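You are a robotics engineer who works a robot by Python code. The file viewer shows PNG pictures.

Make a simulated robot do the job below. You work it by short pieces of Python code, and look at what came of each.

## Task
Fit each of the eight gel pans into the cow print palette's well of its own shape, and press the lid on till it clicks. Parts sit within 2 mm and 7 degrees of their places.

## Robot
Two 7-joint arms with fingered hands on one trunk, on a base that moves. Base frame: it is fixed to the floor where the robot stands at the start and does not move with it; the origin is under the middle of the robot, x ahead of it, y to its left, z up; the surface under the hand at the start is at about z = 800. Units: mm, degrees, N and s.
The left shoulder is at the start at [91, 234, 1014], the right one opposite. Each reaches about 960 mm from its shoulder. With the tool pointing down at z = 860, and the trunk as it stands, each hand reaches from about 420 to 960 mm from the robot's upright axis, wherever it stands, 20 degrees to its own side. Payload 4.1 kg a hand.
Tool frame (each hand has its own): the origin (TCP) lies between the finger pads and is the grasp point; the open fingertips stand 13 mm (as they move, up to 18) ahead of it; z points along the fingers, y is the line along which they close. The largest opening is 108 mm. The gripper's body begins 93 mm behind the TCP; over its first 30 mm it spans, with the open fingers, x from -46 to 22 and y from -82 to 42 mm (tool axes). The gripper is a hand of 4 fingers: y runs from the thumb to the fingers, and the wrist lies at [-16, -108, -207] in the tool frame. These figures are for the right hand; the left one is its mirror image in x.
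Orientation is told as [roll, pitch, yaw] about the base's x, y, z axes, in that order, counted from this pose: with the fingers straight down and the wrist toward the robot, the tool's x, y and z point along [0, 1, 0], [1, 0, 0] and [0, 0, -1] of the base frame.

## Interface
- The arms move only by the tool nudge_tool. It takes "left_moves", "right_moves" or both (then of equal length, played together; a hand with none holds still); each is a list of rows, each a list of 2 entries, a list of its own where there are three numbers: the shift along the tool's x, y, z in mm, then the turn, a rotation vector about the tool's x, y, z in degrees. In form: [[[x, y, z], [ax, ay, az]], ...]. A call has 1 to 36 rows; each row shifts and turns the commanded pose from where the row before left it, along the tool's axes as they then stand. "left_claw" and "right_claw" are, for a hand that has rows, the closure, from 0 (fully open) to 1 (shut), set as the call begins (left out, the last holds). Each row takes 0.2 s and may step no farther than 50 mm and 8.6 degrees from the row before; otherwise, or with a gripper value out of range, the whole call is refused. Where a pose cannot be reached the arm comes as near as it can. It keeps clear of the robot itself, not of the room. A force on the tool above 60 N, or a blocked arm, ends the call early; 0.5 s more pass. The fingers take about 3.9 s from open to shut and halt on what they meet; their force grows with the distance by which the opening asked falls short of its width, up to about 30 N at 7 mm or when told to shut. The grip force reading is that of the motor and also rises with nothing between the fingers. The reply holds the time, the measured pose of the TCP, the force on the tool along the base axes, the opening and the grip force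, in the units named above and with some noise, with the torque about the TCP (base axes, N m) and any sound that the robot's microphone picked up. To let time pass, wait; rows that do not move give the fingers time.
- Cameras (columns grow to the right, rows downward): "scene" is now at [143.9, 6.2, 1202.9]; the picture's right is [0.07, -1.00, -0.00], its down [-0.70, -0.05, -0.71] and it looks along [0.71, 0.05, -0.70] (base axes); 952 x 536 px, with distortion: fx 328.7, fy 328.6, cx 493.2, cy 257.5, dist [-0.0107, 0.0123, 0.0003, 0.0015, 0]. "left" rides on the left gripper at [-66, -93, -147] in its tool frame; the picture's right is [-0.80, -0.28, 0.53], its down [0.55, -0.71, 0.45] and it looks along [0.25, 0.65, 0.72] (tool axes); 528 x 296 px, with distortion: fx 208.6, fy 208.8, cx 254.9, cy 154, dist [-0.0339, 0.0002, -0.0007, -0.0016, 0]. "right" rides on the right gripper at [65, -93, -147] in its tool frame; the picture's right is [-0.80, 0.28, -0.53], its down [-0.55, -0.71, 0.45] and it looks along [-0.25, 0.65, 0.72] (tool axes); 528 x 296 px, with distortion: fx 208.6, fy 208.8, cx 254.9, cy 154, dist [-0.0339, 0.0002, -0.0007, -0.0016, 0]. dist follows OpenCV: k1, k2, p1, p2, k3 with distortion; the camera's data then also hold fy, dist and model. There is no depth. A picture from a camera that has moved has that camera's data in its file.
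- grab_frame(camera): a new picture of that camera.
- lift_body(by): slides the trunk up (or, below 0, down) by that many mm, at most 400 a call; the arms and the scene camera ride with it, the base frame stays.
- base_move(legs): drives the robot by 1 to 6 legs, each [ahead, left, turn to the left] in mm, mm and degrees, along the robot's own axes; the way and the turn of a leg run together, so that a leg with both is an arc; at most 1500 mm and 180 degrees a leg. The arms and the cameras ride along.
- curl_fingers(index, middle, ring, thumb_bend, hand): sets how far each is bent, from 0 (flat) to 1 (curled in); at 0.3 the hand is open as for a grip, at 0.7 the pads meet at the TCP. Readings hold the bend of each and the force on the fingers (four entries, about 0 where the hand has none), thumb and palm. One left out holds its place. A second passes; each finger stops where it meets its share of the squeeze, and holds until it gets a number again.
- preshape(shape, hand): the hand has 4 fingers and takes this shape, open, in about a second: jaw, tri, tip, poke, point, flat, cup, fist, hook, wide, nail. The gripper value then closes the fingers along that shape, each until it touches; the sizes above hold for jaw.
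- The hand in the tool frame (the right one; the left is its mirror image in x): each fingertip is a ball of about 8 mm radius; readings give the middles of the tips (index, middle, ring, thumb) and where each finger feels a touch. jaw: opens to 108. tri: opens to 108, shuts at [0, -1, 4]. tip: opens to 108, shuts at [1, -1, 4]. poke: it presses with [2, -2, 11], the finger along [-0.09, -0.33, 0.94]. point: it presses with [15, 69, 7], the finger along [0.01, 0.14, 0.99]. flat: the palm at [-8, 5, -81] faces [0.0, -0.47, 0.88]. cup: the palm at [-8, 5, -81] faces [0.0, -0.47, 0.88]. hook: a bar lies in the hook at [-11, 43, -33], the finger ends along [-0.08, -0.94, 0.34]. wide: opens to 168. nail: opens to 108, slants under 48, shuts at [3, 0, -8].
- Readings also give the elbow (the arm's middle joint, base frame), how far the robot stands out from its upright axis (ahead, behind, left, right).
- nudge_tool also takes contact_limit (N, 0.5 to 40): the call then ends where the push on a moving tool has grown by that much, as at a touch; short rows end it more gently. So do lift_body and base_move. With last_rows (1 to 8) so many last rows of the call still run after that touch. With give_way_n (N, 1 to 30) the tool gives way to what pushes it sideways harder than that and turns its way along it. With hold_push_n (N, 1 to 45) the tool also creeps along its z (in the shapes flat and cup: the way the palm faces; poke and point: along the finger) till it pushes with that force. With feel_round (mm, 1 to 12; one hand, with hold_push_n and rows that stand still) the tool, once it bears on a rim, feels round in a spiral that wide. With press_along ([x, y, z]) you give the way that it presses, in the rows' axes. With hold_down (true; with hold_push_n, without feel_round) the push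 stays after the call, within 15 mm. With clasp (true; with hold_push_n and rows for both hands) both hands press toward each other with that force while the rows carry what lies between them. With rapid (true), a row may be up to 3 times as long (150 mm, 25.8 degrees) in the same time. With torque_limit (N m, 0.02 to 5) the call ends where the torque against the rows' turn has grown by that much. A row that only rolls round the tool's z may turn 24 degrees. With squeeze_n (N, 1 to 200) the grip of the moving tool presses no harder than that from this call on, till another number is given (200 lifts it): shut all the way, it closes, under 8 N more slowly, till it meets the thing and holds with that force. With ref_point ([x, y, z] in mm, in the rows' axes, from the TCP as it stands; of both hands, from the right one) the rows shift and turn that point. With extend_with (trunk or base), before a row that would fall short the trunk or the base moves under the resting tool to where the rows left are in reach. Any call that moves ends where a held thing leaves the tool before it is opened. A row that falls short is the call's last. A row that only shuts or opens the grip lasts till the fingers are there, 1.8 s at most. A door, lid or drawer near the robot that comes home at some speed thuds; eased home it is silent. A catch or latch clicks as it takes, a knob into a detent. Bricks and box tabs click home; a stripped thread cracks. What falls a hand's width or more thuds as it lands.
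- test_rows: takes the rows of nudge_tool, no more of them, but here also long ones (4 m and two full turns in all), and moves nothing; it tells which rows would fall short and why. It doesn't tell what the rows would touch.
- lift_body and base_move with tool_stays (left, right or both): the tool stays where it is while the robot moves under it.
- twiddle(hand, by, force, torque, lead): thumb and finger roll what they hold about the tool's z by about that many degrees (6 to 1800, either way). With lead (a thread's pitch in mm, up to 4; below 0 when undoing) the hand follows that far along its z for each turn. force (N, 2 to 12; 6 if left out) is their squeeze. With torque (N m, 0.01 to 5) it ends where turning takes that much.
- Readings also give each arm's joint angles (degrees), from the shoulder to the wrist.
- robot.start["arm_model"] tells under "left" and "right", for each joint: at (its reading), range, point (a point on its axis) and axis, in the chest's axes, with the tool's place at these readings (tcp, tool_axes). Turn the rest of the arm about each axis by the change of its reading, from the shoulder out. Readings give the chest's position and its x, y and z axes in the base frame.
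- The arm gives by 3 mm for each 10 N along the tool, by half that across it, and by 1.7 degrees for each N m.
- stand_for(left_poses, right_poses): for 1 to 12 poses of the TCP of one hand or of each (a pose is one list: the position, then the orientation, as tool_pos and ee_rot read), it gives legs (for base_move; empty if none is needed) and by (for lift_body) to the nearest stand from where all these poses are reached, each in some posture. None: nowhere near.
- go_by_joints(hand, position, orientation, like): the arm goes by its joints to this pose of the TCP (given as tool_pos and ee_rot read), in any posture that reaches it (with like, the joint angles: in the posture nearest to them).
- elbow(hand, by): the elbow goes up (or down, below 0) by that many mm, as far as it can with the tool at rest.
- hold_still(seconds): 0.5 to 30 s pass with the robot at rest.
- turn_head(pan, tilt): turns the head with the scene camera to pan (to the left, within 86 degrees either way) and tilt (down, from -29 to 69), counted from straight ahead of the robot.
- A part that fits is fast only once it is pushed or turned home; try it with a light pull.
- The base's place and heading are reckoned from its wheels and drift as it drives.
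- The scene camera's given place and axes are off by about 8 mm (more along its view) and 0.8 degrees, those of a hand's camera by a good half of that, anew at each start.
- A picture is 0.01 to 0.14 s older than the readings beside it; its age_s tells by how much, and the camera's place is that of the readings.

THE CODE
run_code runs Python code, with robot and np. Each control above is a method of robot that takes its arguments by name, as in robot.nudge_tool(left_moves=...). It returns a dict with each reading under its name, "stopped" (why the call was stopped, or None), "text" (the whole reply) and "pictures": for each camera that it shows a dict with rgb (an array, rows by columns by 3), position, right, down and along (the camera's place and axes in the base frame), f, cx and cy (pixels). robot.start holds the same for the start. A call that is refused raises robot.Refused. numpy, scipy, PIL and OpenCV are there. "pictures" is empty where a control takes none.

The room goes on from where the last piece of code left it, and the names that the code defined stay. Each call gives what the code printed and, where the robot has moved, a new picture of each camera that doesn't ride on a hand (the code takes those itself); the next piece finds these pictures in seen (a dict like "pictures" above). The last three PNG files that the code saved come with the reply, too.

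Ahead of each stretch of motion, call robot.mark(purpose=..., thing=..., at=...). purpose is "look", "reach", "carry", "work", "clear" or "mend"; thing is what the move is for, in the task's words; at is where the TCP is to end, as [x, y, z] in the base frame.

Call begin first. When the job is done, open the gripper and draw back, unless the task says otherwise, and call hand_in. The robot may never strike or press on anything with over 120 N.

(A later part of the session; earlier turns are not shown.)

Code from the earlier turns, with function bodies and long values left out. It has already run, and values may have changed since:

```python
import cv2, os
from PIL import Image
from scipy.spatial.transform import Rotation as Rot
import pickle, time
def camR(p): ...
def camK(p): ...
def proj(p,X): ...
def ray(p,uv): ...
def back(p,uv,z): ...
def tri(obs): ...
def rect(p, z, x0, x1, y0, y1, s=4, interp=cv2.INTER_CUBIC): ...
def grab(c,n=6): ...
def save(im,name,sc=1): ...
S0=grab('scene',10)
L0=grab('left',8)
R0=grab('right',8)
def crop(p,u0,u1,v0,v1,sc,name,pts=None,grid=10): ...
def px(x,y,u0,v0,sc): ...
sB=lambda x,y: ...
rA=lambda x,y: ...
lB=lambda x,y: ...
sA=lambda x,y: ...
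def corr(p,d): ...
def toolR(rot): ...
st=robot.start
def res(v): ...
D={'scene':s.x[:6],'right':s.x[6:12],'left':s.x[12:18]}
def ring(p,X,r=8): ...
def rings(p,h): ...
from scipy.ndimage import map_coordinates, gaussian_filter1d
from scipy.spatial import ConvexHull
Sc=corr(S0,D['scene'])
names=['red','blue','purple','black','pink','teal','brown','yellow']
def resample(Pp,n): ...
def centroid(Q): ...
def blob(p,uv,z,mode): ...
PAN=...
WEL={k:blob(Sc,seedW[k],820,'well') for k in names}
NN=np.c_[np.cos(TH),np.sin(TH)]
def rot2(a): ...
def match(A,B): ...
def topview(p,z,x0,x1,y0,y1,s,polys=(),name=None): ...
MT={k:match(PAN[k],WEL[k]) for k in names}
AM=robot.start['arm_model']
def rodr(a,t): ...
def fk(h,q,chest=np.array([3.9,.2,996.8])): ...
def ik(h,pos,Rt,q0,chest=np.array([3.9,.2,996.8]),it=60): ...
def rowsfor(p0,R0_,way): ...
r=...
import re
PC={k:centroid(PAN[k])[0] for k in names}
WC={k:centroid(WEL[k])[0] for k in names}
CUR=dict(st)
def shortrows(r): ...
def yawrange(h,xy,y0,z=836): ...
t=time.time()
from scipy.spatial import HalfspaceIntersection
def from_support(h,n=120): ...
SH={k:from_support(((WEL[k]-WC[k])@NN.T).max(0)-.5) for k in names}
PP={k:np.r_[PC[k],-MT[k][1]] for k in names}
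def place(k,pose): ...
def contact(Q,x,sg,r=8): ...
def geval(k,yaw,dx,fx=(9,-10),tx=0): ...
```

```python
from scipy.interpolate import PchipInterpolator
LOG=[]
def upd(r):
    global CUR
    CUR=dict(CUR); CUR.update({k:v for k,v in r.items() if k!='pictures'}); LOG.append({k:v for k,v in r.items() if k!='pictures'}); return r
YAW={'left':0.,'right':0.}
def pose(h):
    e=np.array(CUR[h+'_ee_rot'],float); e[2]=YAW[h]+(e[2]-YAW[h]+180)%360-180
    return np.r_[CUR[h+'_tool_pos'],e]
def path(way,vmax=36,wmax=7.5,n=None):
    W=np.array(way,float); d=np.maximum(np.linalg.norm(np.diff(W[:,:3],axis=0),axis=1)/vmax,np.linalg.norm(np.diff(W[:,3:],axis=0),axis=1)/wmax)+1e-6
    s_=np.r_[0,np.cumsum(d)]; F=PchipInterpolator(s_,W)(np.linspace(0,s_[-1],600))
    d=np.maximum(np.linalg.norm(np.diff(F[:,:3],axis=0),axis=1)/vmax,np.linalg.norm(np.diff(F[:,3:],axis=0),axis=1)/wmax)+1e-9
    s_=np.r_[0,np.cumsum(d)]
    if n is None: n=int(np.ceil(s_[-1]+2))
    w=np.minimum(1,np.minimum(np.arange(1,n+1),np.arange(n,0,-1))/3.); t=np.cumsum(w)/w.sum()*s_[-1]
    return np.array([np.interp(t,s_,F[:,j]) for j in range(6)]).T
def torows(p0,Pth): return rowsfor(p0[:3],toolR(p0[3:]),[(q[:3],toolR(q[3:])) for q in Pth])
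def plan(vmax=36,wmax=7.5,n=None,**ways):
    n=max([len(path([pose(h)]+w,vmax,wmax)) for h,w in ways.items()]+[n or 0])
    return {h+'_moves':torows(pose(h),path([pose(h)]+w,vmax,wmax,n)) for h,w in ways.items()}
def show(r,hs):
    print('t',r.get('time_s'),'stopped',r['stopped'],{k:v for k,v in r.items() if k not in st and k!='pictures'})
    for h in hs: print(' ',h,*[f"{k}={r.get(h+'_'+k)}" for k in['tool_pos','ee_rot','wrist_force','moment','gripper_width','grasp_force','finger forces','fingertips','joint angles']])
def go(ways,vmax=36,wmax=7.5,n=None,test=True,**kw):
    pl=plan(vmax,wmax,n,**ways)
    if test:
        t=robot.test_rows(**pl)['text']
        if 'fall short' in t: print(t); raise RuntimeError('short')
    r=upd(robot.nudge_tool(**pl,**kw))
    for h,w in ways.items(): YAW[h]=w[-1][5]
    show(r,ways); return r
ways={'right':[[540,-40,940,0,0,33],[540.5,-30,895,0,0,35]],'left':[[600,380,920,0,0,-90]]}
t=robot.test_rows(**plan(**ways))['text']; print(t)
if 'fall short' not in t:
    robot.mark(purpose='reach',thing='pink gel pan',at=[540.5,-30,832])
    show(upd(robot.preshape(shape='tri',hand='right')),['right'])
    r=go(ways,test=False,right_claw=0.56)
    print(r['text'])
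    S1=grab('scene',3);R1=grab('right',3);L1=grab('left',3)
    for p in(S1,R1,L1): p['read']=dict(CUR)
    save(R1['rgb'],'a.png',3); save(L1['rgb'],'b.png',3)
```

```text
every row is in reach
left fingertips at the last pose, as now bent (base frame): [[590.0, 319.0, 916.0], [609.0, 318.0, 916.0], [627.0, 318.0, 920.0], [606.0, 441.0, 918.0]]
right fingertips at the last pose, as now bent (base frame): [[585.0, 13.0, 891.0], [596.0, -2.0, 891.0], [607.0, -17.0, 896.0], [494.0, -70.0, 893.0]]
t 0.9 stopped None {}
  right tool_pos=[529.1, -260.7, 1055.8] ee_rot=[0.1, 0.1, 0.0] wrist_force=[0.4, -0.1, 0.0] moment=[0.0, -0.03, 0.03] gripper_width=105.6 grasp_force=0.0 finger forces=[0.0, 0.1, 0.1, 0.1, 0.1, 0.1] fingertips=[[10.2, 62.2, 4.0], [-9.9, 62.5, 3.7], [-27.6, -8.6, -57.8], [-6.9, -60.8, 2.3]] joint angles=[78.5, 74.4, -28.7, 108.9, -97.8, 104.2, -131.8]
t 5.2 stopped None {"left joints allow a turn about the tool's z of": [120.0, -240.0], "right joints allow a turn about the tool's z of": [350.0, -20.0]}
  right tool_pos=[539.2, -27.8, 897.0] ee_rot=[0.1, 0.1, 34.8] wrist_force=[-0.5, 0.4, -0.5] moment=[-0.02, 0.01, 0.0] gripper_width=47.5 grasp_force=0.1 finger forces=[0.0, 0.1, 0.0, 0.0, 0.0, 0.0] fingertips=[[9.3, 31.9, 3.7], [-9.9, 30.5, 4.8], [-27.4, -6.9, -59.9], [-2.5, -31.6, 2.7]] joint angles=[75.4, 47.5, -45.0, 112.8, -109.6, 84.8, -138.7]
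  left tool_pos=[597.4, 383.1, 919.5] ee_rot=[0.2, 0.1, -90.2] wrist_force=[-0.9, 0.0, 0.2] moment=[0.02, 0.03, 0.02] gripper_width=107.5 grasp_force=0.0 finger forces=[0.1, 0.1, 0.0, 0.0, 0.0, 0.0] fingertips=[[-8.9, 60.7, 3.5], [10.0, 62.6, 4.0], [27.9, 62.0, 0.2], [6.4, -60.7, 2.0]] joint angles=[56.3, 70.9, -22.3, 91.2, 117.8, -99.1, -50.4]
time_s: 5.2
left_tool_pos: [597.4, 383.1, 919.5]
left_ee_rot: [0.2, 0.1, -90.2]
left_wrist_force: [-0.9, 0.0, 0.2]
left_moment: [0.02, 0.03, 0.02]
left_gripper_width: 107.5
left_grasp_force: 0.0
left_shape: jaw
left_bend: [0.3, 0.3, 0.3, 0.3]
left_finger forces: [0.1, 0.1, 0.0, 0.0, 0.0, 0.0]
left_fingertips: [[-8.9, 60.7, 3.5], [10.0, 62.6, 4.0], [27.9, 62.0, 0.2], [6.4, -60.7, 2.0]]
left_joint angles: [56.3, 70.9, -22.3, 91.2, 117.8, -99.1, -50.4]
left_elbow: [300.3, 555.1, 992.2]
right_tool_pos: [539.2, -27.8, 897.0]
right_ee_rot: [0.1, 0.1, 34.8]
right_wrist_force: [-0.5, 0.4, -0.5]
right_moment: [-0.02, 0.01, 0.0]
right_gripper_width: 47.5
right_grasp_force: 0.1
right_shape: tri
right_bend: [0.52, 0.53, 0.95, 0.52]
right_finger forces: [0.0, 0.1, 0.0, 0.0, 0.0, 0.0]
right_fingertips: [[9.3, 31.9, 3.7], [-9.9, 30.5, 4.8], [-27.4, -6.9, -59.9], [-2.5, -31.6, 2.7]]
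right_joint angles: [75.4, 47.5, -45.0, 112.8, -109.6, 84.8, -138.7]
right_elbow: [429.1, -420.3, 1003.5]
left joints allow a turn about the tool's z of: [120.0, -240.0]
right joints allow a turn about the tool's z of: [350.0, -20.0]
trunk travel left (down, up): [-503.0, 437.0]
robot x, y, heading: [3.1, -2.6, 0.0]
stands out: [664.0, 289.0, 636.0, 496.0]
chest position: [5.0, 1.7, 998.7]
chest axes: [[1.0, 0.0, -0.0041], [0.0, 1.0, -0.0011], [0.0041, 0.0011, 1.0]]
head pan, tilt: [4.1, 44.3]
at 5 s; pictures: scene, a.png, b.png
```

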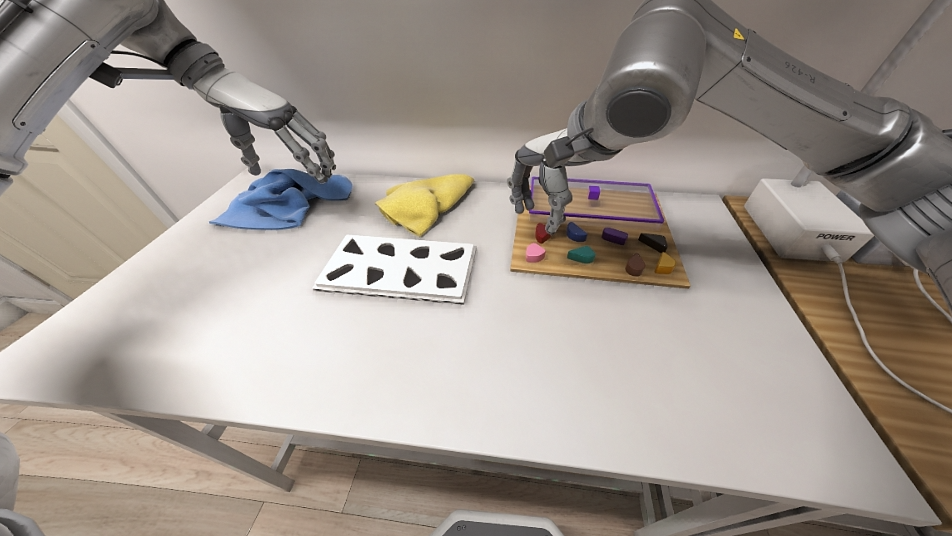

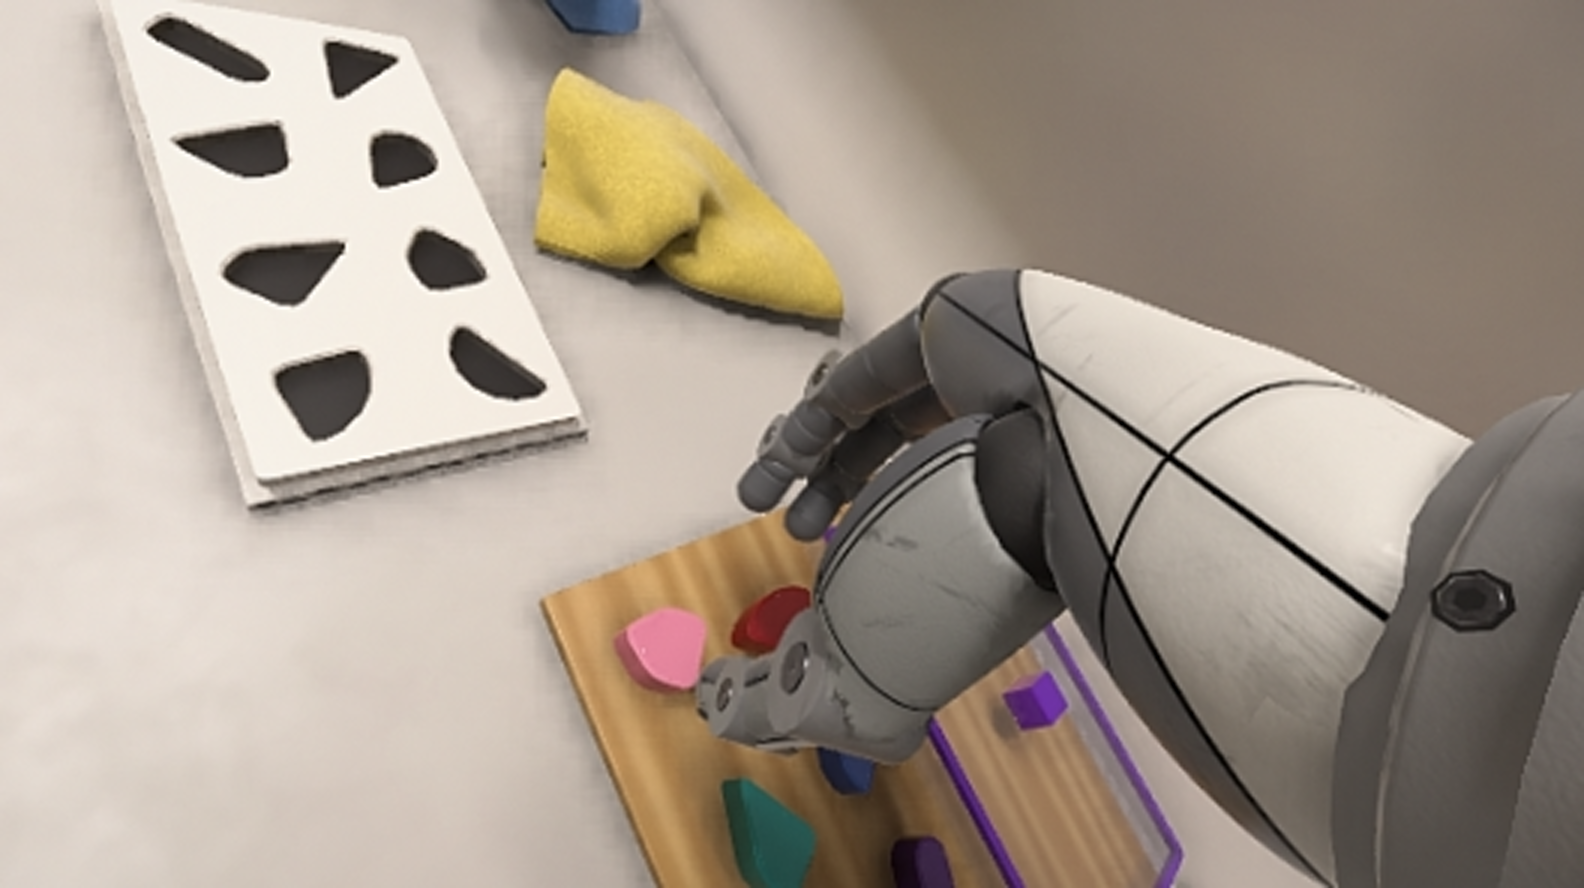

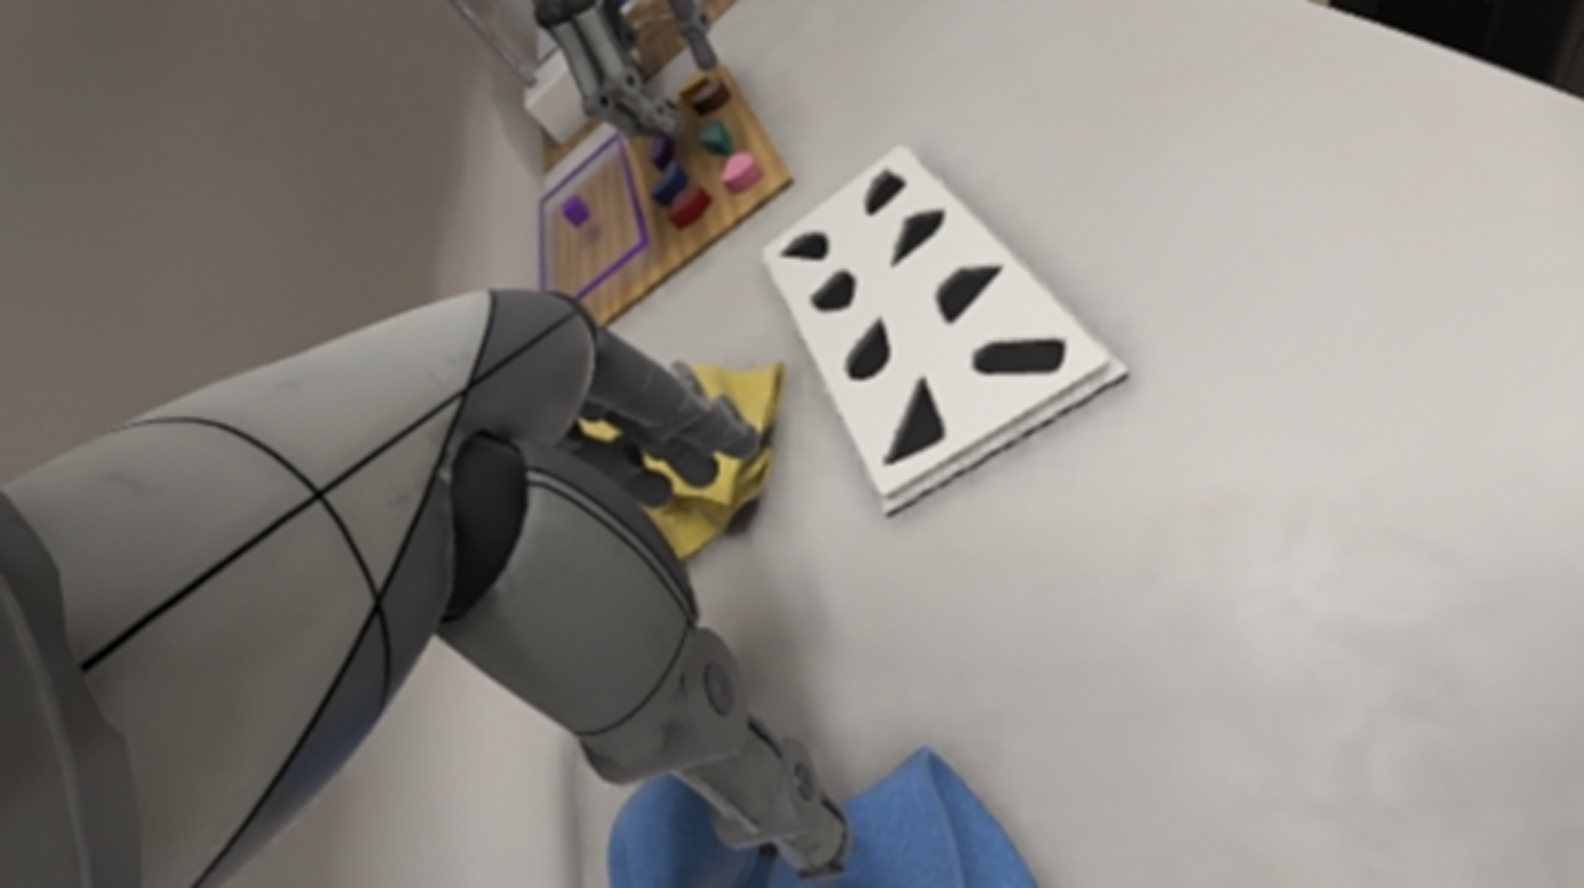

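```python
import scipy.sparse as sp
PR={}   # name -> [value, prior mean, prior sigma]
def addp(n,v,m=None,s=1e3): PR[n]=[float(v),float(v if m is None else m),s]
def val(n): return PR[n][0]
def vec(n,k=3): return np.array([PR[f'{n}{i}'][0] for i in range(k)])
def addv(n,v,m=None,s=None):
    for i,x in enumerate(v): addp(f'{n}{i}',x,None if m is None else m[i],1e3 if s is None else s[i])
addv('c_scene',D['scene'],np.zeros(6),[4,4,7,.5,.5,.5])
for h in['left','right']: addv('c_'+h,D[h],np.zeros(6),[2.5,2.5,4,.3,.3,.3])
for c in['scene','left','right']: addp('bias_'+c,0,0,.3)
addp('zero',0,0,1e-6); addp('zb',812.3); addp('zd',820); addp('hp',16); addp('far',-.5,-.5,1); addp('clr',.6,.6,1); addp('hl',23.5); addp('hl2',20.5)
for k in names: addv('W'+k,np.r_[WC[k],0]); addv('P'+k,PP[k])
addv('board',[628.9,-138,-3.7]); addp('boardx',126); addp('boardy',138)
addv('lid',[689.7,-142.3,-3.5]); addp('lidx',61); addp('lidy',118.5); addp('lidxi',55); addp('lidyi',112.5)
dc=back(Sc,[sA(128,545),sA(1443,662),sA(1552,190)],820); print(dc)
addv('deck',np.r_[(dc[0,:2]+dc[2,:2])/2,-2.6]); addp('deckx',58); addp('decky',115.5)
VIEWS={}
def handmask(p,c):
    m=np.zeros(p['rgb'].shape[:2],np.uint8); rd=p['read']; q=corr(p,vec('c_'+c,6))
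    if c!='scene':
        poly=np.array([[304,95],[340,85],[495,140],[528,125],[528,296],[435,296],[350,212],[312,245],[305,258],[266,245],[268,190],[282,160]],float)
        if c=='left': poly[:,0]=504-poly[:,0]; poly[:,1]+=7; poly[3:5,0]=0
        cv2.fillPoly(m,[poly.astype(np.int32)],1)
    for h in['left','right']:
        R=toolR(rd[h+'_ee_rot']); T=np.array(rd[h+'_tool_pos']); tp=np.array(rd[h+'_fingertips']); sx=1 if h=='right' else -1
        segs=[]
        for i in range(3):
            base=np.array([tp[i,0],42,-75]); mid=(tp[i]+base)/2+[0,9,0]; segs+=[(tp[i],mid,9.5,11),(mid,base,11,12)]
        b=np.array([-3*sx,-45,-45]); segs+=[(tp[3],b,11.5,15)]
        if h!=c:
            w=np.array([-16*sx,-108,-207]); segs+=[(b,np.array([-10*sx,-30,-100]),18,38),(np.array([-12*sx,15,-90]),w,38,45),(np.array([65*sx,-93,-147]),w,25,30)]
            e=R.T@(np.array(rd[h+'_elbow'])-T); segs+=[(w,e,55,65)]
        for a,b_,r0,r1 in segs:
            pts=np.vstack([ring(q,T+R@a,r0),ring(q,T+R@b_,r1)]); pts=pts[np.abs(pts).max(1)<5000]
            if len(pts)>3: cv2.fillConvexPoly(m,cv2.convexHull(np.round(pts).astype(np.int32)),1)
    return m
def addview(n,p,c,objs):
    VIEWS[n]=dict(p=p,c=c,objs=objs,mask=handmask(p,c)); addv('v'+n+'_',np.zeros(6),np.zeros(6),[.5,.5,.5,.1,.1,.1])
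def cam(n): V=VIEWS[n]; return corr(V['p'],vec('c_'+V['c'],6)+vec('v'+n+'_',6))
def normals(Q):
    t=np.roll(Q,-1,0)-np.roll(Q,1,0); t/=np.linalg.norm(t,axis=1,keepdims=True); return np.c_[t[:,1],-t[:,0]]
def findedge(p,mask,X,N3,rng,sign=0,minc=8):
    T=np.cross([0,0,1.],N3); uv=proj(p,X); t=proj(p,X+.5*T)-uv; t/=np.linalg.norm(t,axis=1,keepdims=True)+1e-9
    n=np.c_[t[:,1],-t[:,0]]; sc=((proj(p,X+.5*N3)-uv)*n).sum(1)*2; n*=np.sign(sc)[:,None]; sc=np.abs(sc)
    return edge2d(p,mask,uv,n,rng,sign,minc)+(sc,)
def edge2d(p,mask,uv,n,rng,sign=0,minc=8):
    t=np.c_[-n[:,1],n[:,0]]; s_=np.arange(-rng-2,rng+2.01,.125); img=np.asarray(p['rgb'],np.float32); pr=0
    for o in(-.6,0,.6):
        G=(uv[:,None]+o*t[:,None]+s_[None,:,None]*n[:,None]).astype(np.float32); pr=pr+cv2.remap(img,G[...,0],G[...,1],cv2.INTER_CUBIC)/3
    g=gaussian_filter1d(pr,4,axis=1,order=1)*8; mag=np.linalg.norm(g,axis=2)
    if sign: mag=np.maximum(0,g.sum(2)*sign)/1.73
    j=(mag*np.exp(-.5*(s_/(rng*.8))**2)*(np.abs(s_)<=rng)).argmax(1); ii=np.arange(len(j))
    for _ in range(8): j=np.clip(j+(mag[ii,np.minimum(j+1,len(s_)-1)]>mag[ii,j])*1-(mag[ii,j-1]>mag[ii,j])*1,1,len(s_)-2)
    a,b,c=mag[ii,j-1],mag[ii,j],mag[ii,j+1]; off=s_[j]+.125*np.clip(.5*(a-c)/(a-2*b+c-1e-9),-1,1)
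    o=uv+off[:,None]*n; H,W=mask.shape
    ok=(o[:,0]>3)&(o[:,0]<W-4)&(o[:,1]>3)&(o[:,1]<H-4)&(b>minc)&(np.abs(off)<rng)
    for q in(o,uv): ok&=mask[np.clip(np.round(q[:,1]).astype(int),0,H-1),np.clip(np.round(q[:,0]).astype(int),0,W-1)]==0
    return o,ok,np.sign(g[ii,j].sum(1))
def prism(k,po,z0,z1):
    Q=place(k,po); return np.vstack([np.c_[Q,np.full(len(Q),z0)],np.c_[Q,np.full(len(Q),z1)]])
def measure(n,rng=2.5):
    V=VIEWS[n]; p=cam(n); E=[]; C=p['position']; occ={}
    for k in names:
        if 'P'+k in V['objs']: X=prism(k,vec('P'+k),val('zb'),val('zb')+16)
        elif 'I'+k in V['objs']: X=prism(k,vec('W'+k),val('zd'),val('zd')+9)
        else: continue
        uv=proj(p,X)
        if np.abs(uv).max()<5000:
            m=np.zeros_like(V['mask']); cv2.fillConvexPoly(m,cv2.convexHull(np.round(uv).astype(np.int32)),1); occ['P'+k]=cv2.dilate(m,np.ones((5,5),np.uint8))
    def add(o,Q,N,dil,z0,z1,sign=0,w=1):
        if len(Q)==0: return
        po=vec(o); R=rot2(po[2]); X=np.c_[(Q+val(dil)*N)@R.T+po[:2],np.full(len(Q),val(z0)+val(z1))]; N3=np.c_[N@R.T,np.zeros(len(Q))]
        m=V['mask'].copy()
        for j,mm in occ.items():
            if j!=o: m|=mm
        uv,ok,sg,sc=findedge(p,m,X,N3,rng,sign)
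        if ok.sum()>2: E.append(dict(o=o,Q=Q[ok],N=N[ok],dil=dil,z0=z0,z1=z1,uv=uv[ok],sg=sg[ok],sc=sc[ok],w=w,d=ray(p,uv[ok])@camR(p).T))
    for o in V['objs']:
        if o[0]=='I': continue
        po=vec(o); cl=rot2(po[2]).T@(C[:2]-po[:2])
        if o[0] in'WP':
            Q=SH[o[1:]]; N=normals(Q)[::2]; Q=Q[::2]; f=((cl-Q)*N).sum(1)>0
            if o[0]=='W': add(o,Q[f],N[f],'clr','zd','zero',1); add(o,Q[~f],N[~f],'clr','zd','far',1,.7)
            else: add(o,Q[f],N[f],'zero','zb','zero',0,.7); add(o,Q[~f],N[~f],'zero','zb','hp',0,.7)
        else:
            for ax,sg in[(0,1),(0,-1),(1,1),(1,-1)]:
                a='xy'[ax]; L=val(o+'yx'[ax])-8; t=np.arange(-L,L,5.); Q=np.zeros((len(t),2)); Q[:,1-ax]=t; N=np.zeros_like(Q); N[:,ax]=sg
                f=cl[ax]*sg>val(o+a)
                if o=='board':
                    if not f: add(o,Q,N,o+a,'zb','zero',0,.6)
                elif o=='deck': add(o,Q,N,o+a,'zd','zero',-1,.6)
                else: add(o,Q,N,o+a,'zb','hl2' if f else 'hl',1,.6); add(o,Q,N,o+a+'i','zb','hl' if f else 'hl2',-1,.6)
    V['E']=E
def vres(n,split=False):
    V=VIEWS[n]; p=cam(n); R=np.array([p['right'],p['down'],p['along']]); C=p['position']; out=[]
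    for e in V['E']:
        d=e['d']@R; X=C[:2]+d[:,:2]*((val(e['z0'])+val(e['z1'])-C[2])/d[:,2:]); po=vec(e['o']); q=(X-po[:2])@rot2(po[2])
        r=(((q-e['Q'])*e['N']).sum(1)-val(e['dil']))*e['sc']-val('bias_'+V['c'])*e['sg']; out.append(r if split else r*e['w'])
    return out if split else (np.concatenate(out) if out else np.zeros(0))
def vdeps(n):
    V=VIEWS[n]; s_={f'c_{V["c"]}{i}' for i in range(6)}|{f'v{n}_{i}' for i in range(6)}|{'bias_'+V['c']}
    for e in V['E']: s_|={e['dil'],e['z0'],e['z1']}|{e['o']+str(i) for i in range(3)}
    return s_
def solve(vs,free=None,it=4,cs=.5,sig=.8):
    ks=sorted(set().union(*[vdeps(n) for n in vs])); ks=[k for k in ks if k!='zero' and(free is None or free(k))]; ix={k:i for i,k in enumerate(ks)}
    for _ in range(it):
        H=np.diag([1/PR[k][2]**2 for k in ks]); g=np.array([(PR[k][0]-PR[k][1])/PR[k][2]**2 for k in ks])
        for n in vs:
            r=vres(n)
            if not len(r): continue
            dk=[k for k in vdeps(n) if k in ix]; J=np.zeros((len(r),len(dk)))
            for j,k in enumerate(dk): PR[k][0]+=1e-3; J[:,j]=(vres(n)-r)/1e-3; PR[k][0]-=1e-3
            w=1/(1+(r/cs)**2)/sig**2; I=[ix[k] for k in dk]; H[np.ix_(I,I)]+=J.T@(J*w[:,None]); g[I]+=J.T@(w*r)
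        dx=-np.linalg.solve(H,g)
        for k in ks: PR[k][0]+=dx[ix[k]]
    return dict(zip(ks,np.sqrt(np.diag(np.linalg.inv(H)))))
def reshape_(vs):
    acc={k:[] for k in names}
    for n in vs:
        for e,r in zip(VIEWS[n]['E'],vres(n,True)):
            if e['o'][0] in'WP': acc[e['o'][1:]].append(np.c_[e['Q'],r/e['sc'],(e['w']*e['sc'])**2/(1+(r/.5)**2)])
    for k in names:
        A=np.vstack(acc[k]); Q=SH[k]; w=np.exp(-.5*(np.linalg.norm(Q[:,None]-A[None,:,:2],axis=2)/1.3)**2)*A[:,3]
        Q=Q+normals(Q)*((w@A[:,2])/(w.sum(1)+1e-3))[:,None]; SH[k]=resample(gaussian_filter1d(Q,.6,axis=0,mode='wrap'),120)
ALL=['board','lid','deck']+['W'+k for k in names]+['P'+k for k in names]
for p in(S0,R0,L0): p['read']=dict(st)
for n,p,c in[('S0',S0,'scene'),('R0',R0,'right'),('L0',L0,'left'),('S1',S1,'scene'),('R1',R1,'right'),('L1',L1,'left')]: addview(n,p,c,list(ALL))
t=time.time(); vs=list(VIEWS)
for rng,cs in[(5,3),(4,1.5),(2.5,.6),(2,.5),(2,.4)]:
    for n in vs: measure(n,rng)
    sd=solve(vs,cs=cs,it=3)
    if rng<3: reshape_(vs)
    print({n:(len(vres(n)),round(float(np.median(np.abs(vres(n)))),2)) for n in vs},time.time()-t)
def report():
    for c in['scene','right','left']: print(c,vec('c_'+c,6).round(2),[round(sd.get(f'c_{c}{i}',0),2) for i in range(6)],round(val('bias_'+c),2))
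    print({k:(round(val(k),2),round(float(sd.get(k,0)),2)) for k in['zb','zd','hp','far','clr','hl','hl2','lidx','lidy','lidxi','lidyi','deckx','decky']})
    for o in['board','lid','deck']: print(o,vec(o).round(2))
    for k in names: print(k,vec('P'+k).round(1),vec('W'+k).round(1))
np.set_printoptions(suppress=True,linewidth=160,legacy='1.25')
report()
for n in vs: print(n,vec('v'+n+'_',6).round(2))
def dbg(n,u0,u1,v0,v1,sc,name):
    V=VIEWS[n]; p=dict(V['p']); p['rgb']=p['rgb']*(1-.3*V['mask'][...,None]*np.array([1,1,0]))
    pts=[]
    for e,r in zip(V['E'],vres(n,True)): pts+=[(e['uv'][np.abs(r)<.6],(0,255,0)),(e['uv'][np.abs(r)>=.6],(255,0,0))]
    return crop(p,u0,u1,v0,v1,sc,name,pts,0)
dbg('R1',20,420,0,296,4,'a.png'); dbg('S1',300,700,150,310,4,'b.png'); dbg('L1',150,400,0,200,5,'c.png');
```

```text
[[455.30006818 305.58385715 820.        ]
 [444.97534701  78.00605358 820.        ]
 [559.56749093  73.84756831 820.        ]]
{'S0': (1443, 0.13), 'R0': (894, 0.21), 'L0': (513, 0.18), 'S1': (1286, 0.13), 'R1': (866, 0.15), 'L1': (1027, 0.16)} 1.2841458320617676
{'S0': (1453, 0.11), 'R0': (895, 0.19), 'L0': (522, 0.17), 'S1': (1298, 0.11), 'R1': (878, 0.13), 'L1': (1063, 0.12)} 2.5612785816192627
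{'S0': (1453, 0.09), 'R0': (888, 0.12), 'L0': (525, 0.13), 'S1': (1298, 0.1), 'R1': (878, 0.1), 'L1': (1074, 0.11)} 3.822457790374756
{'S0': (1441, 0.07), 'R0': (878, 0.09), 'L0': (498, 0.07), 'S1': (1292, 0.07), 'R1': (875, 0.07), 'L1': (1063, 0.1)} 5.052985429763794
{'S0': (1444, 0.07), 'R0': (890, 0.08), 'L0': (490, 0.07), 'S1': (1295, 0.07), 'R1': (880, 0.06), 'L1': (1070, 0.1)} 6.281884670257568
scene [ 1.78  3.44  5.59 -0.36 -0.23  0.3 ] [1.56, 1.74, 1.93, 0.12, 0.14, 0.11] 0.01
right [ 3.54  0.59  0.3  -0.3  -0.58  0.11] [1.32, 1.36, 1.76, 0.14, 0.12, 0.11] 0.02
left [-0.23 -1.14  2.51  0.16 -0.1   0.12] [1.23, 1.2, 1.74, 0.12, 0.12, 0.12] -0.14
{'zb': (810.31, 2.11), 'zd': (815.37, 2.07), 'hp': (14.63, 0.25), 'far': (-0.71, 0.2), 'clr': (0.56, 0.08), 'hl': (21.56, 0.43), 'hl2': (17.46, 0.42), 'lidx': (62.07, 0.34), 'lidy': (119.86, 0.39), 'lidxi': (57.52, 0.36), 'lidyi': (115.68, 0.39), 'deckx': (57.98, 0.19), 'decky': (115.58, 0.36)}
board [ 629.33 -139.58   -3.87]
lid [ 692.15 -144.65   -3.18]
deck [507.91 190.86  -2.52]
red [594.8 -45.9 131.3] [473.8 106.3   0.1]
blue [ 600.2 -104.1  -87.4] [533.4 103.4  -1.3]
purple [ 595.2 -172.2  109.7] [482.5 278.7   0.2]
black [ 583.9 -238.8 -176.6] [538.6 279.2  -0.4]
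pink [542.2 -31.2  41.6] [535.2 159.6   1.3]
teal [ 543.7 -110.8   68.7] [476.8 161.1   0.7]
brown [ 525.  -191.4  116.2] [538.7 219.6  -0.2]
yellow [ 529.8 -239.1  -46.6] [479.7 221.5   0. ]
S0 [-0.04  0.03 -0.1  -0.01  0.    0.  ]
R0 [ 0.09  0.11 -0.08 -0.05 -0.06 -0.02]
L0 [-0.13 -0.07 -0.02  0.   -0.03 -0.04]
S1 [ 0.07  0.02  0.13 -0.01 -0.01  0.01]
R1 [ 0.05 -0.08  0.09  0.01 -0.01  0.03]
L1 [0.13 0.02 0.06 0.02 0.02 0.05]
at 5 s; pictures: a.png, b.png, c.png
```

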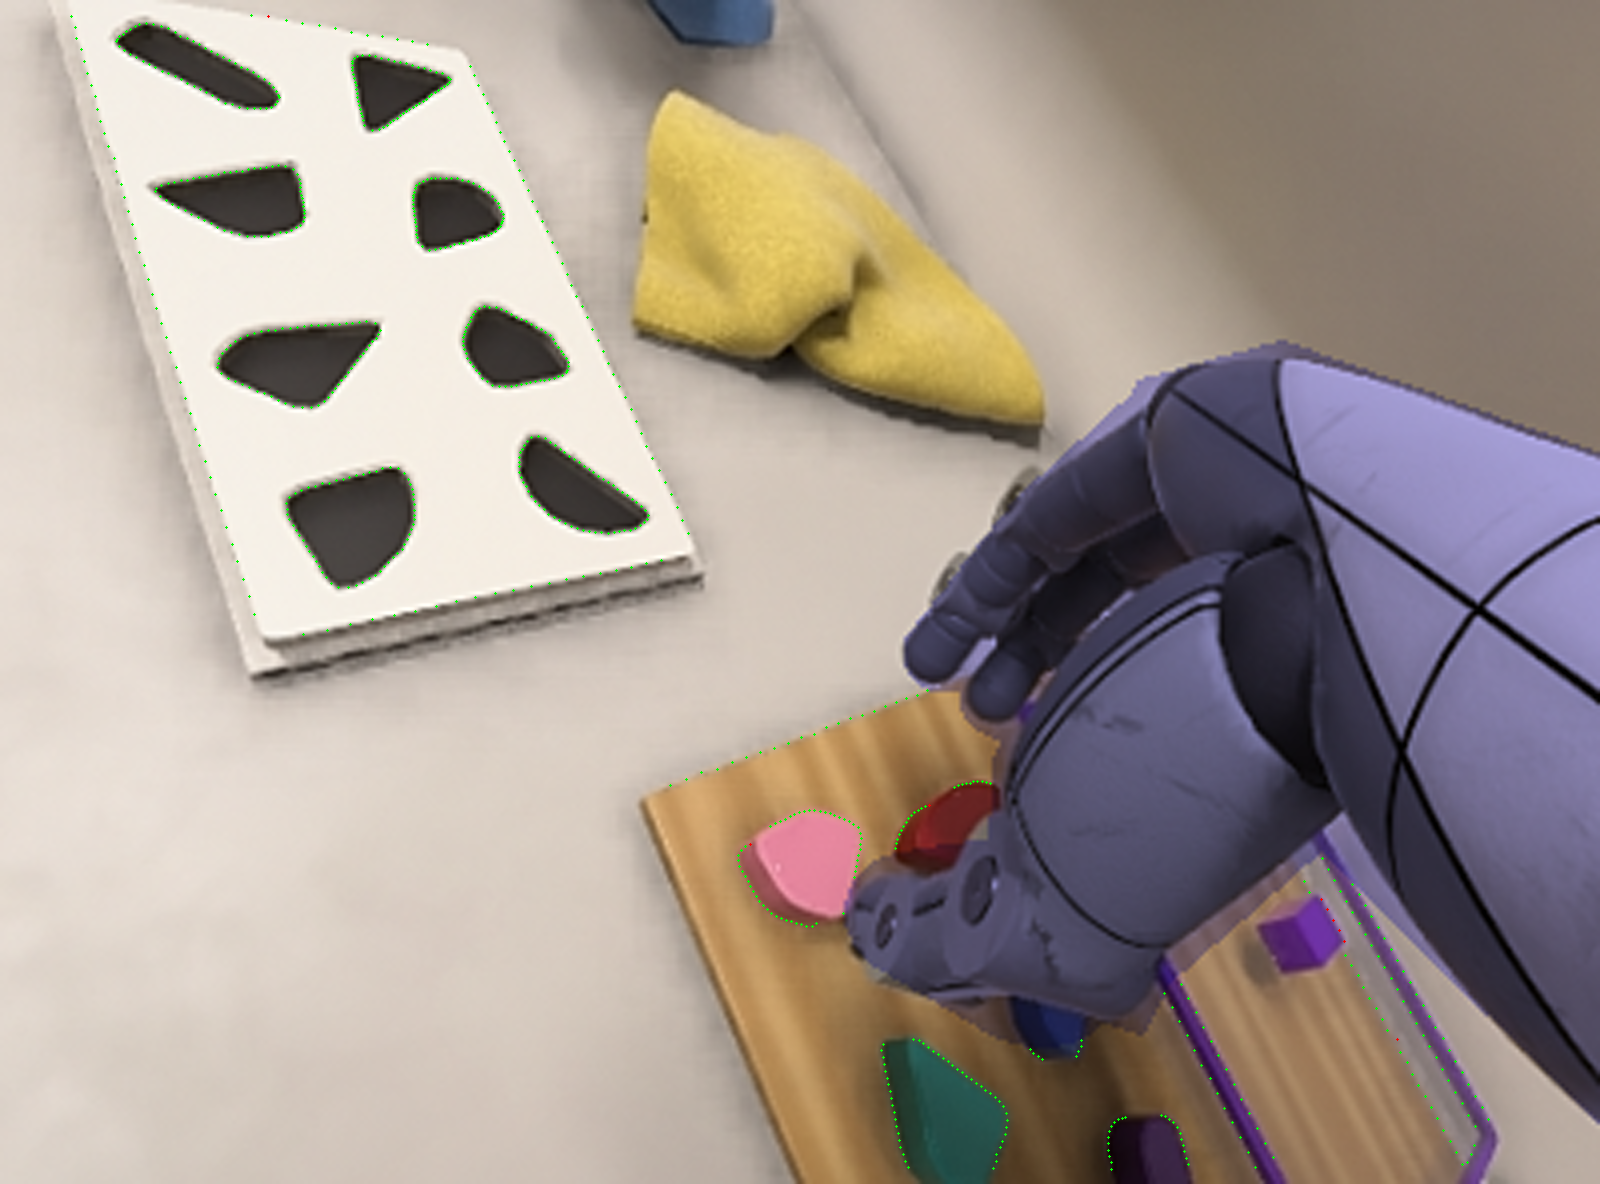

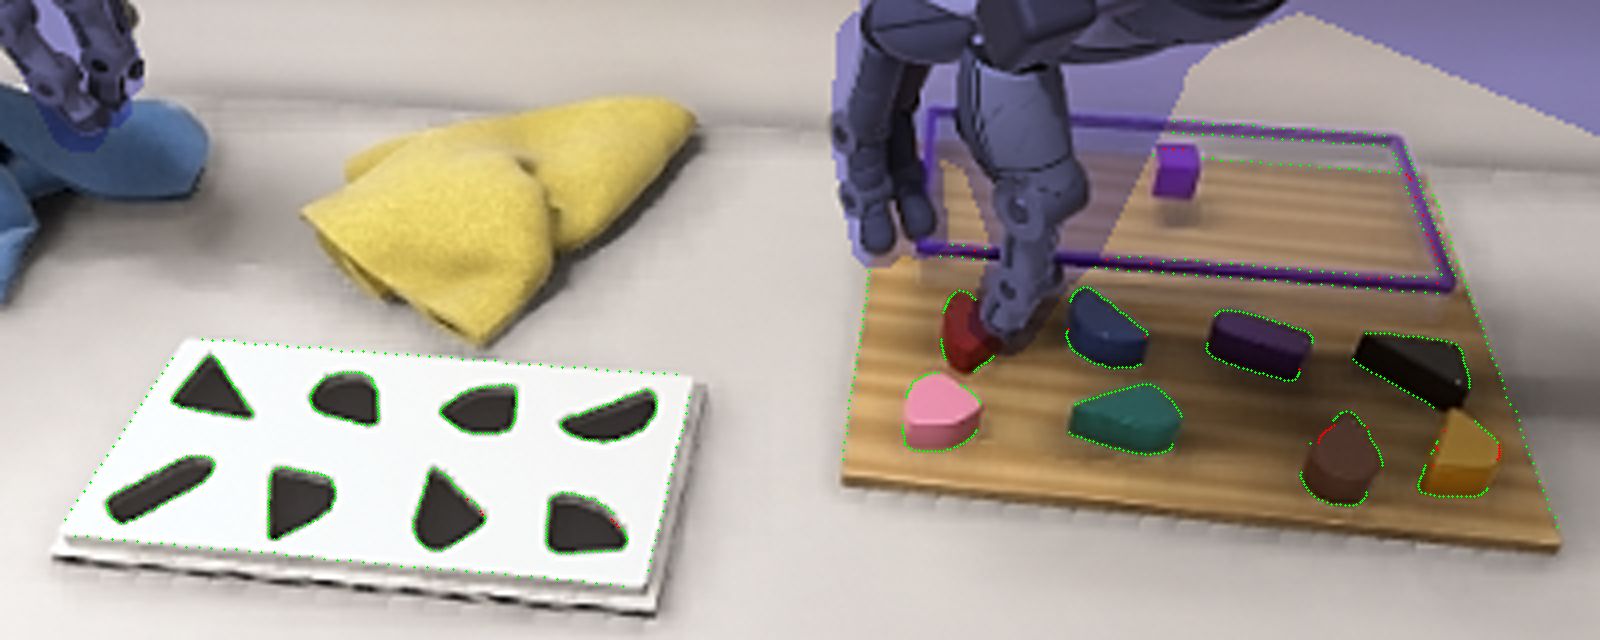

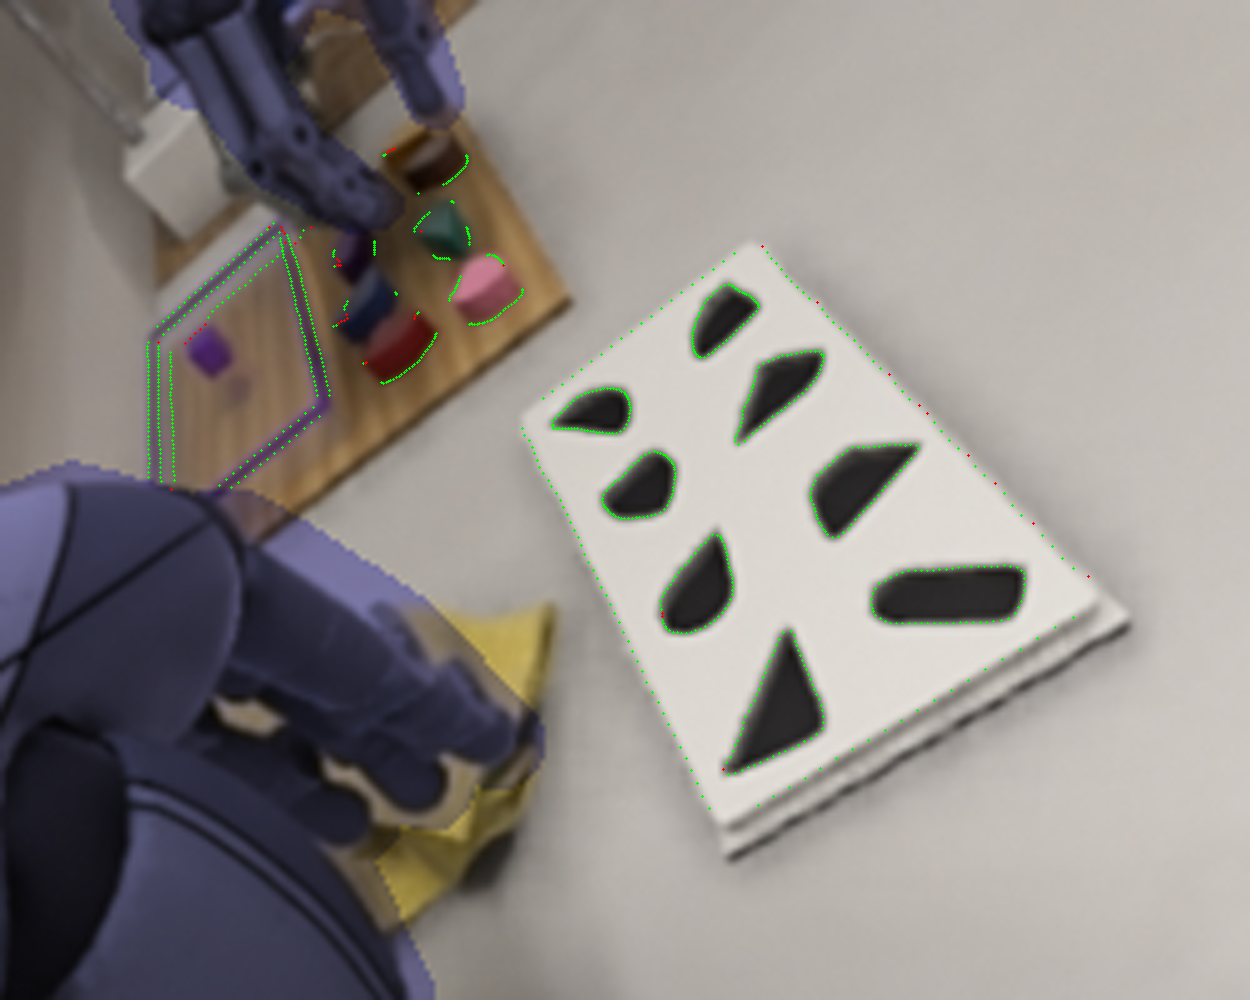

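```python
for n in ['R0','R1','L0','L1']:
    V=VIEWS[n]; rd=V['p']['read']; h=V['c']; R=toolR(rd[h+'_ee_rot']); print(n,(R.T@(V['p']['position']-rd[h+'_tool_pos'])).round(2),(camR(V['p'])@R).round(4).ravel())
for i in range(3):
    for n in vs: measure(n,2)
    sd=solve(vs,cs=.3,it=3,sig=.5); reshape_(vs)
report()
def tipsw(rd,h): return np.array(rd[h+'_tool_pos'])+np.array(rd[h+'_fingertips'])@toolR(rd[h+'_ee_rot']).T
def around(p,X,hw,sc,pts=None):
    u,v=np.round(proj(p,np.array(X,float))).astype(int); H,W=p['rgb'].shape[:2]
    u=int(np.clip(u,hw,W-hw)); v=int(np.clip(v,hw,H-hw)); return crop(p,u-hw,u+hw,v-hw,v+hw,sc,None,pts,0)
ims=[]
for n,h,hw,sc in[('R1','right',60,5),('S1','right',30,10),('L1','right',30,10),('S1','left',60,5)]:
    p=cam(n); T=tipsw(p['read'],h); ims.append(around(p,p['read'][h+'_tool_pos'],hw,sc,[(np.vstack([ring(p,x) for x in T]),(0,255,0))]))
Image.fromarray(np.vstack([np.hstack(ims[:2]),np.hstack(ims[2:])])).save('a.png')
im=np.full((700,1400,3),255,np.uint8)
for i,k in enumerate(names):
    c=np.array([175+350*(i%4),175+350*(i//4)]); Q=place(k,np.r_[0,0,vec('P'+k)[2]]); q=c-Q[:,::-1]*6
    cv2.polylines(im,[np.round(q*16).astype(np.int32)],True,(0,0,0),1,cv2.LINE_AA,4); cv2.putText(im,k,tuple(map(int,c)),0,.5,(255,0,0)); cv2.circle(im,tuple(map(int,c)),2,(0,0,255))
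Image.fromarray(im).save('b.png')
for k in names: PP[k]=vec('P'+k)
def gtable(k,yaws,fx=(9,-10),tx=-1):
    for yaw in yaws:
        sc=[(max(geval(k,yaw,dx+e,fx,tx)[0] for e in(-1.5,0,1.5)),dx) for dx in np.arange(-8,8.1,1)]; b=min(sc); cs=geval(k,yaw,b[1],fx,tx)[1]
        if cs: print(k,yaw,f"{b[0]:.0f} dx {b[1]}",[int(np.degrees(np.arcsin(c[2][0]))) for c in cs],[c[0][1].round(1) for c in cs])
gtable('pink',range(20,60,5)); gtable('teal',range(-15,45,5)); gtable('blue',range(-65,-35,5))
```

```text
R0 [  66.26  -92.26 -146.82] [-0.7966  0.2832 -0.5341 -0.5507 -0.7044  0.4478 -0.2494  0.6509  0.7171]
R1 [  64.67  -93.1  -147.23] [-0.7975  0.2831 -0.5328 -0.5495 -0.7054  0.4478 -0.249   0.6499  0.7181]
L0 [ -67.3   -93.95 -145.04] [-0.7975 -0.2826  0.5331  0.5494 -0.7052  0.4481  0.2493  0.6502  0.7177]
L1 [ -66.1   -89.53 -147.78] [-0.7985 -0.2819  0.5319  0.5475 -0.7073  0.4471  0.2502  0.6482  0.7191]
scene [ 1.34  3.23  6.03 -0.38 -0.22  0.31] [1.35, 1.62, 1.81, 0.09, 0.12, 0.1] -0.0
right [ 3.54  0.2   0.64 -0.34 -0.64  0.13] [1.27, 1.25, 1.7, 0.12, 0.1, 0.1] 0.01
left [-0.24 -1.1   2.81  0.16 -0.09  0.15] [1.18, 1.11, 1.66, 0.1, 0.11, 0.11] -0.14
{'zb': (810.24, 2.06), 'zd': (815.4, 2.04), 'hp': (14.87, 0.17), 'far': (-0.69, 0.13), 'clr': (0.64, 0.05), 'hl': (21.68, 0.28), 'hl2': (17.51, 0.28), 'lidx': (61.95, 0.24), 'lidy': (119.74, 0.29), 'lidxi': (57.44, 0.25), 'lidyi': (115.53, 0.29), 'deckx': (57.9, 0.15), 'decky': (115.47, 0.28)}
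board [ 629.19 -139.14   -3.88]
lid [ 691.87 -144.19   -3.21]
deck [507.99 191.08  -2.54]
red [594.7 -45.5 131.3] [473.9 106.6   0.2]
blue [ 600.1 -103.6  -87.5] [533.4 103.7  -1.3]
purple [ 595.1 -171.7  109.7] [482.7 278.8   0.2]
black [ 583.7 -238.3 -176.6] [538.7 279.3  -0.4]
pink [542.1 -30.8  41.3] [535.3 159.8   1.3]
teal [ 543.6 -110.3   68.7] [476.9 161.4   0.7]
brown [ 524.9 -190.9  116.4] [538.8 219.7  -0.2]
yellow [ 529.9 -238.5  -45.7] [479.9 221.7   0.1]
pink 20 8 dx 0.0 [-30, 31, 0] [20.5, 22.4, -21.7]
pink 25 7 dx 0.0 [-28, 26, 0] [20.3, 22.7, -21.8]
pink 30 6 dx 0.0 [-26, 21, 0] [20.2, 22.8, -21.9]
pink 35 7 dx 1.0 [-22, 24, 1] [20.6, 22.3, -22.0]
pink 40 6 dx 1.0 [-22, 20, 1] [20.5, 22.1, -22.1]
pink 45 8 dx 2.0 [-21, 22, 2] [20.9, 21.4, -22.2]
pink 50 8 dx 2.0 [-21, 19, -3] [20.8, 21.1, -22.5]
pink 55 10 dx 0.0 [-25, 11, -8] [19.8, 21.1, -22.6]
teal -15 5 dx 3.0 [-38, 37, 1] [19.5, 20.5, -18.8]
teal -10 7 dx 3.0 [-34, 35, 0] [18.8, 20.7, -19.1]
teal -5 7 dx 4.0 [-30, 34, 0] [18.9, 20.0, -19.5]
teal 0 9 dx 4.0 [-25, 30, -1] [18.4, 20.0, -20.0]
teal 5 13 dx 3.0 [-18, 26, -4] [17.8, 20.3, -20.4]
teal 10 11 dx 4.0 [-14, 25, -1] [18.1, 19.5, -21.0]
teal 15 14 dx 4.0 [-10, 23, -2] [18.2, 19.0, -21.5]
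teal 20 14 dx 4.0 [-7, 22, -3] [18.4, 18.5, -22.0]
teal 25 15 dx 3.0 [0, 15, -5] [18.7, 18.1, -22.5]
teal 30 18 dx 2.0 [4, 12, -8] [19.4, 17.7, -22.9]
teal 35 21 dx 3.0 [9, 13, -8] [20.1, 16.7, -23.7]
teal 40 23 dx 3.0 [13, 15, -9] [20.9, 16.0, -24.4]
blue -65 14 dx -8.0 [-12, -12, -8] [14.2, 17.9, -20.0]
blue -60 8 dx -1.0 [-5, -8, 0] [16.3, 18.4, -20.3]
blue -55 7 dx -1.0 [-1, -3, 0] [17.1, 17.5, -20.3]
blue -50 6 dx -1.0 [2, 2, 2] [18.0, 16.7, -20.3]
blue -45 12 dx 1.0 [7, 6, 2] [18.8, 15.7, -20.2]
blue -40 18 dx 6.0 [15, 12, 11] [18.5, 14.0, -20.3]
at 5 s; pictures: a.png, b.png
```

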